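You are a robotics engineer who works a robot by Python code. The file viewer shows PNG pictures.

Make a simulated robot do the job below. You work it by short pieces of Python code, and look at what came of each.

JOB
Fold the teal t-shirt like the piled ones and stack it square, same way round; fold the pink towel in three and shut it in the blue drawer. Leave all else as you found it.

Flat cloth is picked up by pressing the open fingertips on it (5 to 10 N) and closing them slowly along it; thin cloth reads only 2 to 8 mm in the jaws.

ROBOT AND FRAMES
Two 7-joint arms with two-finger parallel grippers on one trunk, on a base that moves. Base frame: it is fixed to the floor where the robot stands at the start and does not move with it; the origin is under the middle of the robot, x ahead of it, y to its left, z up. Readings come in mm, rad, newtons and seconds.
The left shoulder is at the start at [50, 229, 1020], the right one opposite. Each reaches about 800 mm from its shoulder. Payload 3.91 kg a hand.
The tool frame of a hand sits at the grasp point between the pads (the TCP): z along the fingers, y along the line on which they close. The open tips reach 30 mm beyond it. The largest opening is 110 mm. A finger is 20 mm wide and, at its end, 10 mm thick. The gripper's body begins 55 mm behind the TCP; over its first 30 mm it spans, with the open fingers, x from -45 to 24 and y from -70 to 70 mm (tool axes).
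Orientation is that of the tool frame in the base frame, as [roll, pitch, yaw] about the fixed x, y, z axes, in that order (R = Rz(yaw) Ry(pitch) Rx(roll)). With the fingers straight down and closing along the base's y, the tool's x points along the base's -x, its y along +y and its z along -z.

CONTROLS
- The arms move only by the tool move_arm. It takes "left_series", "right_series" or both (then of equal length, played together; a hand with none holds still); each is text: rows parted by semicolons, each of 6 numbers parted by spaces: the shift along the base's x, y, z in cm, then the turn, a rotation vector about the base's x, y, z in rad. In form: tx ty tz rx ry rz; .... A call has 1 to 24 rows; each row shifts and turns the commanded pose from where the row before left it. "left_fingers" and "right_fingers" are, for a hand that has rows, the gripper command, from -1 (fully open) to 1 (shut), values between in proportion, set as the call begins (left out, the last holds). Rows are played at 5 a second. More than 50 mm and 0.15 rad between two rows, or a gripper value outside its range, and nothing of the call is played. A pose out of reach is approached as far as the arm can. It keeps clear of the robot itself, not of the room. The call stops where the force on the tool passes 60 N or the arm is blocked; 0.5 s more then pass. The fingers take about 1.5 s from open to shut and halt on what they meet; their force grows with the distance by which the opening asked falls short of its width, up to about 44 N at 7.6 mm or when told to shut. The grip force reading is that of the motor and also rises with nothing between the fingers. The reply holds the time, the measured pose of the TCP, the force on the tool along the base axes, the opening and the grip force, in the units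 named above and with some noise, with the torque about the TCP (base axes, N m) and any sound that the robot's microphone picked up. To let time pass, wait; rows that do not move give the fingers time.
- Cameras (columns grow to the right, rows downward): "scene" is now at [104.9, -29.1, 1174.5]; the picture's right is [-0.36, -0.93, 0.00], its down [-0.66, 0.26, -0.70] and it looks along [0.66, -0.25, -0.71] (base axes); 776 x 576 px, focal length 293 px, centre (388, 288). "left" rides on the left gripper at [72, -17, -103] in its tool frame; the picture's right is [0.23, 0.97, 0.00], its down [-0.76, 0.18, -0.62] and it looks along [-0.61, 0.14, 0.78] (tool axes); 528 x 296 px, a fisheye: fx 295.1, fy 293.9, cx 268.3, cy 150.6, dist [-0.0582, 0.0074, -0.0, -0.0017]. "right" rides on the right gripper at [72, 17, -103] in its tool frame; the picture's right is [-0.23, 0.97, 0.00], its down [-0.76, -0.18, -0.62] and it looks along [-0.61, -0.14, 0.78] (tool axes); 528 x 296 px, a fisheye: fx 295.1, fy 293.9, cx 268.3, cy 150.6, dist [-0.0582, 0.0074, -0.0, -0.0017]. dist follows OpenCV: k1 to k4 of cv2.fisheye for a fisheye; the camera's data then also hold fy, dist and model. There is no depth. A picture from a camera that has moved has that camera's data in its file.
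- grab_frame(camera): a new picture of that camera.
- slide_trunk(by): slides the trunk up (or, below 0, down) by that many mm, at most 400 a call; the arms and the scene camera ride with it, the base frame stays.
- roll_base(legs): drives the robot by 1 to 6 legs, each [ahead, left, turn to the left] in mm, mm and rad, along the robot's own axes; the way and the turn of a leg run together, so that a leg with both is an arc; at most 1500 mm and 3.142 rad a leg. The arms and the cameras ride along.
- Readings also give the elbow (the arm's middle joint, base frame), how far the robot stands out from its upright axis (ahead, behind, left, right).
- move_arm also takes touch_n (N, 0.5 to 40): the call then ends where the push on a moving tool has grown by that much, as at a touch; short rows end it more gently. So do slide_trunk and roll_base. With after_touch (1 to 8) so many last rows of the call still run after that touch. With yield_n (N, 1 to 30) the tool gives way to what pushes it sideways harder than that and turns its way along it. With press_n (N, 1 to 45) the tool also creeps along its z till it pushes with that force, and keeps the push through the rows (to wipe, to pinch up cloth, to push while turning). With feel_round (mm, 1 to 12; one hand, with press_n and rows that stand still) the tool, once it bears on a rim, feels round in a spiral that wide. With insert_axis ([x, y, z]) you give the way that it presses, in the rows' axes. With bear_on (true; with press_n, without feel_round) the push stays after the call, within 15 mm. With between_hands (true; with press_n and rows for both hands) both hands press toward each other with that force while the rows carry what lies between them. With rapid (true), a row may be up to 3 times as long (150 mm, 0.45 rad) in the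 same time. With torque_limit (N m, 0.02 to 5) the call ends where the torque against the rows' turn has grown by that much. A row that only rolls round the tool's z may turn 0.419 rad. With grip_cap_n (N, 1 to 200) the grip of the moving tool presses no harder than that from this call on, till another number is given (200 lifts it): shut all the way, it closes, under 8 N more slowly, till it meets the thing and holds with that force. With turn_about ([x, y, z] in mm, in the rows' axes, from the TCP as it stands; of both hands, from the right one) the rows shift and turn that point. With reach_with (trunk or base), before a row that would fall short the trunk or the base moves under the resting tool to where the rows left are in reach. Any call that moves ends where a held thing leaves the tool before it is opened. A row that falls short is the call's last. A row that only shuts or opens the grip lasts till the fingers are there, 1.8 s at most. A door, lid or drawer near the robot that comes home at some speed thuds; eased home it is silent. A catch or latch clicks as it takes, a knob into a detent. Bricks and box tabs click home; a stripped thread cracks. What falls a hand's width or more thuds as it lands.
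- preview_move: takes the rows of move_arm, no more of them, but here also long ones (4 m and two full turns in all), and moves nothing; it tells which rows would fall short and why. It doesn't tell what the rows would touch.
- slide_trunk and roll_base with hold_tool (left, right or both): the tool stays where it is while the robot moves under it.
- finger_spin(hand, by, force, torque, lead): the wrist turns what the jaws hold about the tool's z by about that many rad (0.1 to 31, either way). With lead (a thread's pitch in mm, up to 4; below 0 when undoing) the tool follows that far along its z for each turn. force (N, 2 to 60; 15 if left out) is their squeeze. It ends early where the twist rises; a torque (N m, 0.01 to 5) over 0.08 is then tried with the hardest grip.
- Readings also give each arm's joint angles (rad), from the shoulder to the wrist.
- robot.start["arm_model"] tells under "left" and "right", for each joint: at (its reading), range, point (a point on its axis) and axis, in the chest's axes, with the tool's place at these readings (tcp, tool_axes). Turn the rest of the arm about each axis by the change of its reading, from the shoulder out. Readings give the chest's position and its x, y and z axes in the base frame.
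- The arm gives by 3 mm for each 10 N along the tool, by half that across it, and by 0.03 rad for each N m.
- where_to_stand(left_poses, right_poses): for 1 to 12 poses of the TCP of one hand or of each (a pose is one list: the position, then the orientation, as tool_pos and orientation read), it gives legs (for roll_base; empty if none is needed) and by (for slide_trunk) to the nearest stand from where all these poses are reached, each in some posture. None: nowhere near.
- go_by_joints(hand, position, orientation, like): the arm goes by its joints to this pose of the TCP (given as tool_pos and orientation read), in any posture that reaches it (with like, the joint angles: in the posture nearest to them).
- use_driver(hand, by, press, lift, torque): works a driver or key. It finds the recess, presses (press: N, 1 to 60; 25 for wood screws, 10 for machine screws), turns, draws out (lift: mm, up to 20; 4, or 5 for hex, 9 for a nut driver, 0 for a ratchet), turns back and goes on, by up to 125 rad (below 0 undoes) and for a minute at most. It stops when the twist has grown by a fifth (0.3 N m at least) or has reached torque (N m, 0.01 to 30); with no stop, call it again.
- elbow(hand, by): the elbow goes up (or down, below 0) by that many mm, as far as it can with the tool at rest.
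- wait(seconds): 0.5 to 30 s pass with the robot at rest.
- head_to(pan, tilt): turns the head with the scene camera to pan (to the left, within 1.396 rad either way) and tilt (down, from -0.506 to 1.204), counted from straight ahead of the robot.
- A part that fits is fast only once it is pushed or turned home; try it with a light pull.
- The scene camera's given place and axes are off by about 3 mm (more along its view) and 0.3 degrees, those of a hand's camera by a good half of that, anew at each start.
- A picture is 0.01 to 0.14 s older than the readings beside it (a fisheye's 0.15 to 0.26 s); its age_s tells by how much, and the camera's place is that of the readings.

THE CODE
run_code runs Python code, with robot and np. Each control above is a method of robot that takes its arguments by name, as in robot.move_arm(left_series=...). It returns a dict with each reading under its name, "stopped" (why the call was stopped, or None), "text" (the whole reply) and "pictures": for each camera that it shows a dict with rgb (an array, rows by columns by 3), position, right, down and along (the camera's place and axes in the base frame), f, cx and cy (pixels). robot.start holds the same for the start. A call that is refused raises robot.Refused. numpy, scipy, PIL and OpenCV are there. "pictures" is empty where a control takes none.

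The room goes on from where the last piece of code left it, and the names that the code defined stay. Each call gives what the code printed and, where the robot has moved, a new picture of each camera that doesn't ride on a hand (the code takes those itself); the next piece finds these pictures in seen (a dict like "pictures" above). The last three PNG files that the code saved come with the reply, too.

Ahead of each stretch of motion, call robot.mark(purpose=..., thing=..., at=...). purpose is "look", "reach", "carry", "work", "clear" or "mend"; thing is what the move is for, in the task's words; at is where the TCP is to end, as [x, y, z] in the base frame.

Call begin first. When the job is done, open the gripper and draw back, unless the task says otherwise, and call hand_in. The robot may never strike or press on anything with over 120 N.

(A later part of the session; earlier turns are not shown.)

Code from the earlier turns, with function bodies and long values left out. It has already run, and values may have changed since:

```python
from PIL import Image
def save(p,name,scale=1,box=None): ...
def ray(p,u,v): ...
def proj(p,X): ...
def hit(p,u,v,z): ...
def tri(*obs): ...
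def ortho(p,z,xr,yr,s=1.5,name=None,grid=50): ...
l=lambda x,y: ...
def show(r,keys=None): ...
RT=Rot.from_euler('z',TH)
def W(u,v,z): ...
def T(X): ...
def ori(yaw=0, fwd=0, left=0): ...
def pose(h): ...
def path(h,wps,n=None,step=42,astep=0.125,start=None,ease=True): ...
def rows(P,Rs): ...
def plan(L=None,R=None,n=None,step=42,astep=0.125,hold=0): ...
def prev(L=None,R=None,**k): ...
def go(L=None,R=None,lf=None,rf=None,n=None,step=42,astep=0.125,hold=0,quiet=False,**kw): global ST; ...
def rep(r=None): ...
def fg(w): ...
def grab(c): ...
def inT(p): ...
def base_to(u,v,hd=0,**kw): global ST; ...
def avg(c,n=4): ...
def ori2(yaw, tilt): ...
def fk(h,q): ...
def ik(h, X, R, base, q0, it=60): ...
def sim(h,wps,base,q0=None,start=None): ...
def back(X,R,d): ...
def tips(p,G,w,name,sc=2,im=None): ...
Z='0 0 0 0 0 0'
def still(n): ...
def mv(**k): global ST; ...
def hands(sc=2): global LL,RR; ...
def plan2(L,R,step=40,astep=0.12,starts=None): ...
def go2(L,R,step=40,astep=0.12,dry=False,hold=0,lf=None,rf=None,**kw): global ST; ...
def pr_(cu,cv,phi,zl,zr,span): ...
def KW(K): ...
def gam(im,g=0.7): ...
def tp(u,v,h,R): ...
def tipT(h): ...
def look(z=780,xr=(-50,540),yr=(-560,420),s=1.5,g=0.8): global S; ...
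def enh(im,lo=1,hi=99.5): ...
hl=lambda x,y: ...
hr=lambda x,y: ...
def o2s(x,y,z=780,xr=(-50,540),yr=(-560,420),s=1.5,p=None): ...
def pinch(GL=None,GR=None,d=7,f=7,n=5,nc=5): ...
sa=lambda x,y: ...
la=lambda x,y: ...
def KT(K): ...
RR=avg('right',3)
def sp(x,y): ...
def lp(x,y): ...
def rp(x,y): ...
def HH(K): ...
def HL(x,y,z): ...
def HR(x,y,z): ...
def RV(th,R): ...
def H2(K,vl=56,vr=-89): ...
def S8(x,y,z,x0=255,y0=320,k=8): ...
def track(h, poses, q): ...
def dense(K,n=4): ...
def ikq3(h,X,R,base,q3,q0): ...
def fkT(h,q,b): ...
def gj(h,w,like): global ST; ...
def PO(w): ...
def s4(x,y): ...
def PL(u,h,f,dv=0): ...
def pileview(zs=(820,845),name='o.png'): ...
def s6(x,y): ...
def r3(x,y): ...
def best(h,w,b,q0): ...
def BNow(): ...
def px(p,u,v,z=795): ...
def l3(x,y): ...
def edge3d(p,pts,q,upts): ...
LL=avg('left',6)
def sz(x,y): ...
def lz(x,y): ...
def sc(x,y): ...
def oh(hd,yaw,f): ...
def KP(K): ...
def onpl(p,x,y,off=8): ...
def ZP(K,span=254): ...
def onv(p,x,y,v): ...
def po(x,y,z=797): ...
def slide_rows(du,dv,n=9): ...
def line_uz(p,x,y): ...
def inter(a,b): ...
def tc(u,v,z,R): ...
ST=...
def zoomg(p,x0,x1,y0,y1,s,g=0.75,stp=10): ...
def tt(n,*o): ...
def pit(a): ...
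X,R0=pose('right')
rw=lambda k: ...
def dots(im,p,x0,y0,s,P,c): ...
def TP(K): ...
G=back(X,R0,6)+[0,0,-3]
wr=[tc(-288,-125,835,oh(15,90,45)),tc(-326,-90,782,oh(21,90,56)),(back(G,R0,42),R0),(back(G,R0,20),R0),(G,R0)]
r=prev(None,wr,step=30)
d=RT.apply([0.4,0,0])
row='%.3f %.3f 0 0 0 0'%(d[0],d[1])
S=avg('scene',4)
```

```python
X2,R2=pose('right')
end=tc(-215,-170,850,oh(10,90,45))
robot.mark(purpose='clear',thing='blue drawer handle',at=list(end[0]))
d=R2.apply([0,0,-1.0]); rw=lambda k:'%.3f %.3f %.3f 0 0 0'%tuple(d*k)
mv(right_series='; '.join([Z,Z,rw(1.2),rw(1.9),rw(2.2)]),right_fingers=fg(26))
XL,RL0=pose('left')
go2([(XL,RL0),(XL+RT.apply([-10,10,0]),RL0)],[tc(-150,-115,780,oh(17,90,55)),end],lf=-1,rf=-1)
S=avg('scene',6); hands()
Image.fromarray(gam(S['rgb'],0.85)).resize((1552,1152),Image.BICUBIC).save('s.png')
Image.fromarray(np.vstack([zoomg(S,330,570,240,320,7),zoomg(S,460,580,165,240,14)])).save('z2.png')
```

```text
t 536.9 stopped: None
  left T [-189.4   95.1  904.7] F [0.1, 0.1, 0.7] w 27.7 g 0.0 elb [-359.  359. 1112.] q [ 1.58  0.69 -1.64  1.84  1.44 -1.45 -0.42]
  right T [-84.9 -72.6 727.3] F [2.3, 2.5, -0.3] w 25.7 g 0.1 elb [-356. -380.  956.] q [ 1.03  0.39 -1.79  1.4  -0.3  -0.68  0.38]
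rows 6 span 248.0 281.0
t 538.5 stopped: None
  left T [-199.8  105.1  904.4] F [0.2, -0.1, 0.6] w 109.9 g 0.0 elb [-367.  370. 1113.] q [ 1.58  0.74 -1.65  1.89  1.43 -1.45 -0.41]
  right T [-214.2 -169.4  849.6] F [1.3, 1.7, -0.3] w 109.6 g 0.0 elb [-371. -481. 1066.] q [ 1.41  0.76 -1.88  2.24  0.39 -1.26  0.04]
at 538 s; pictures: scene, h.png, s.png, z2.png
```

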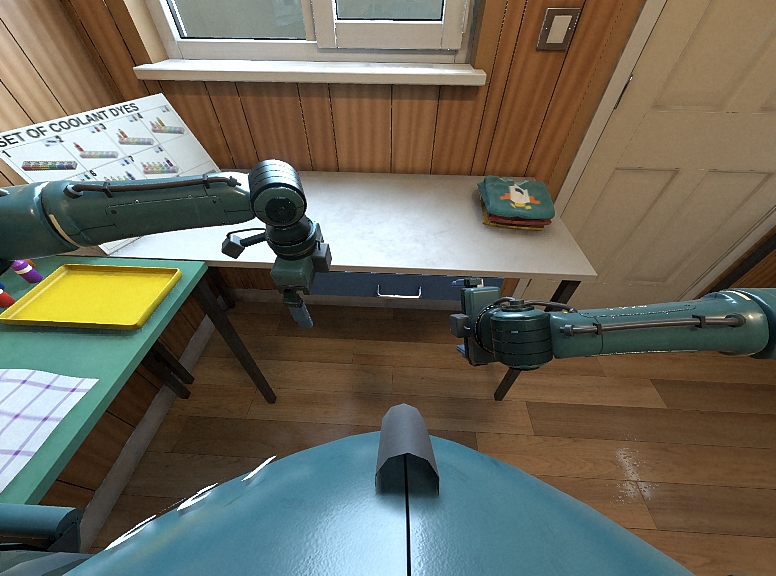

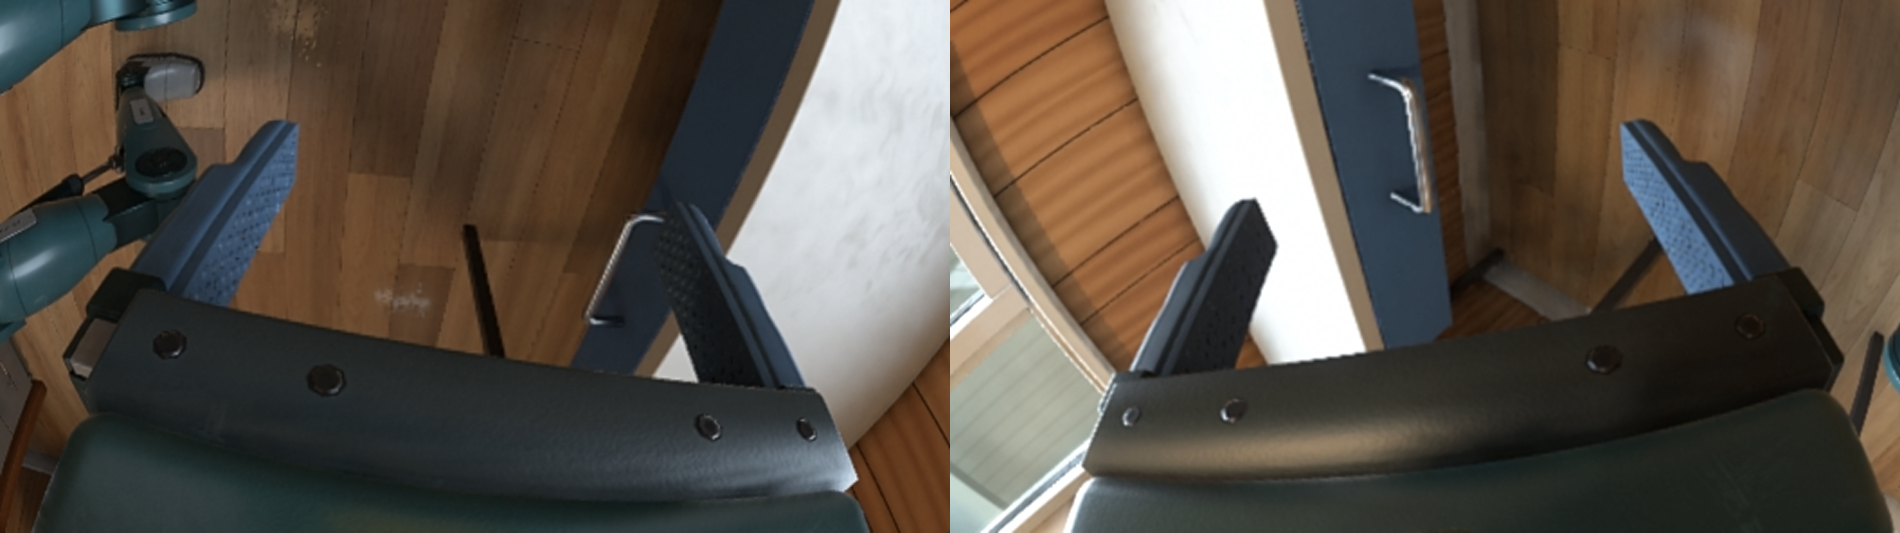

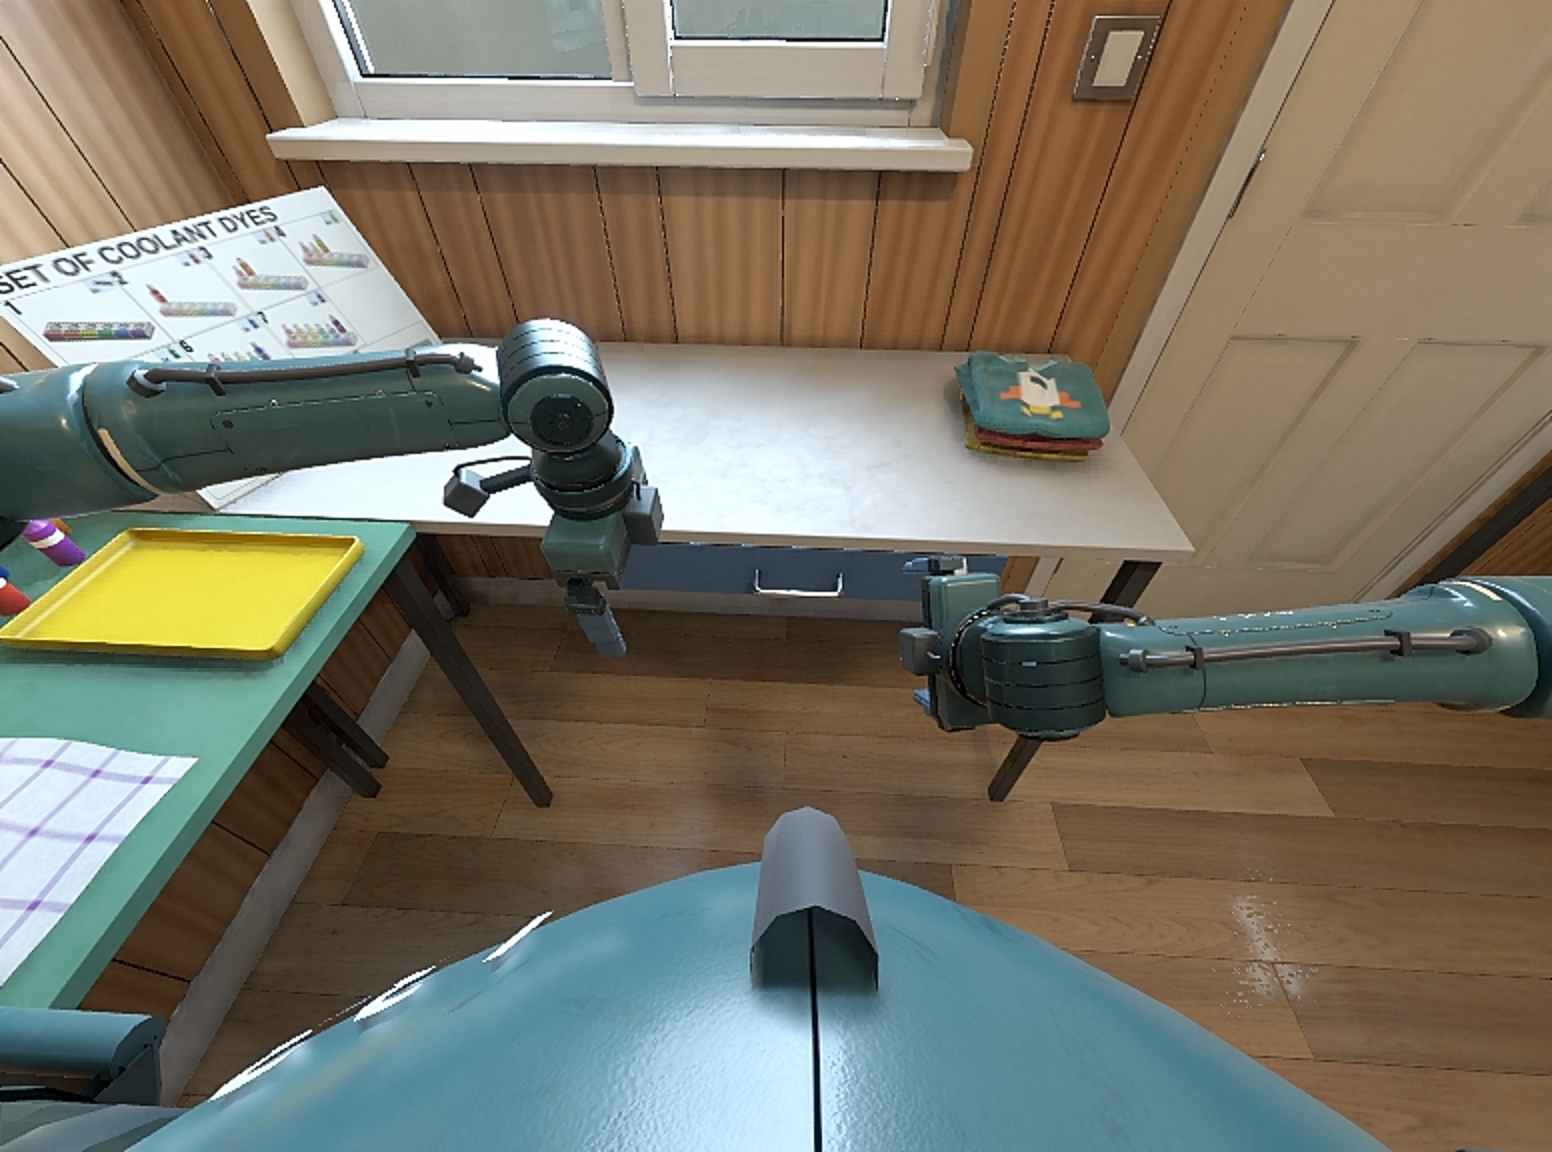

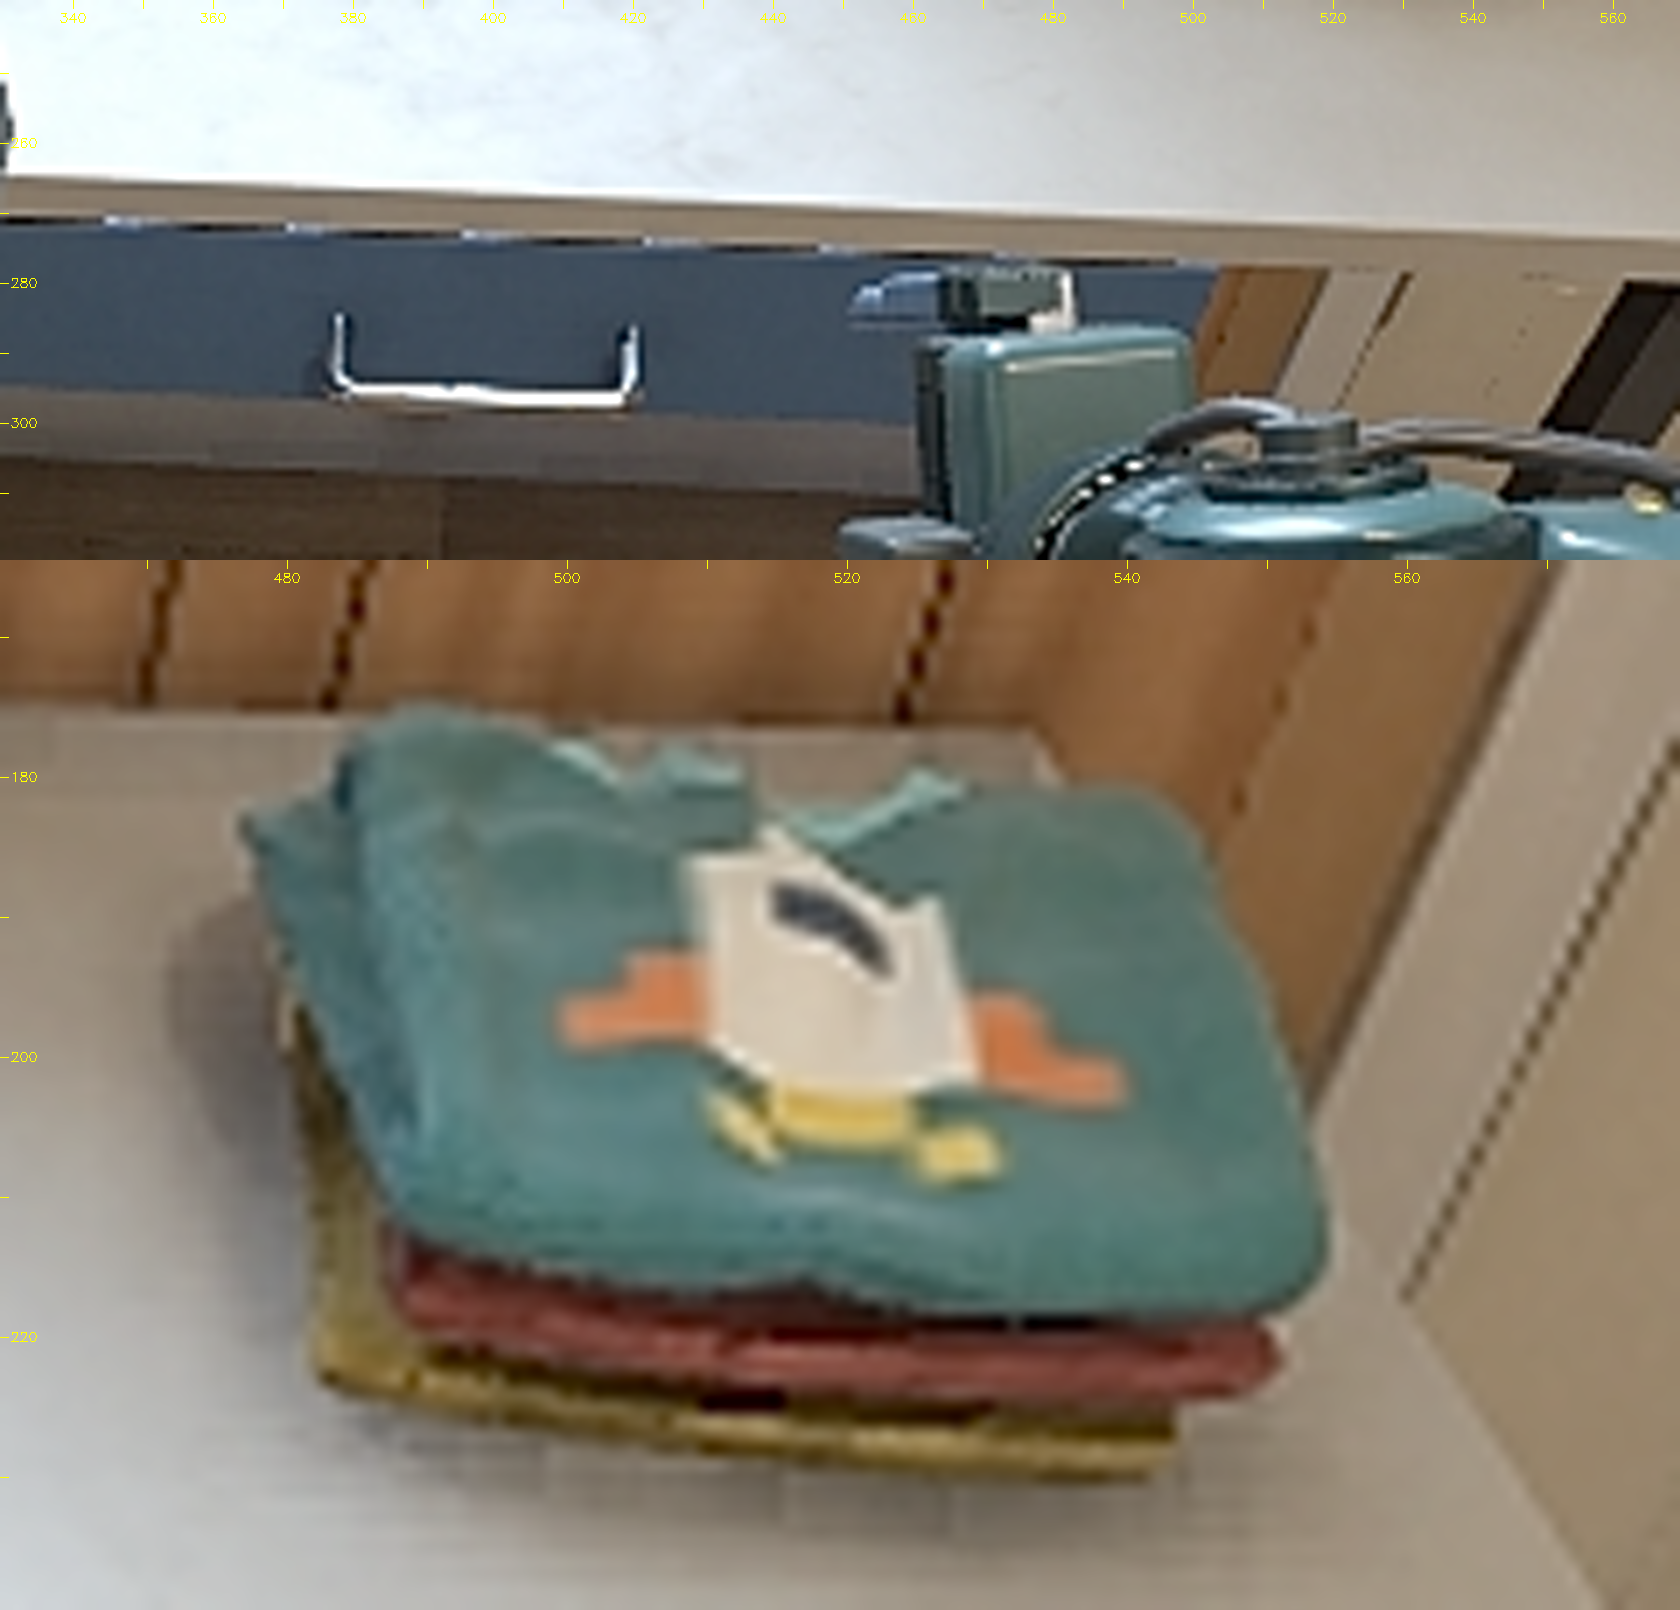

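Request:
hand_in()

```text
Handed in.
```

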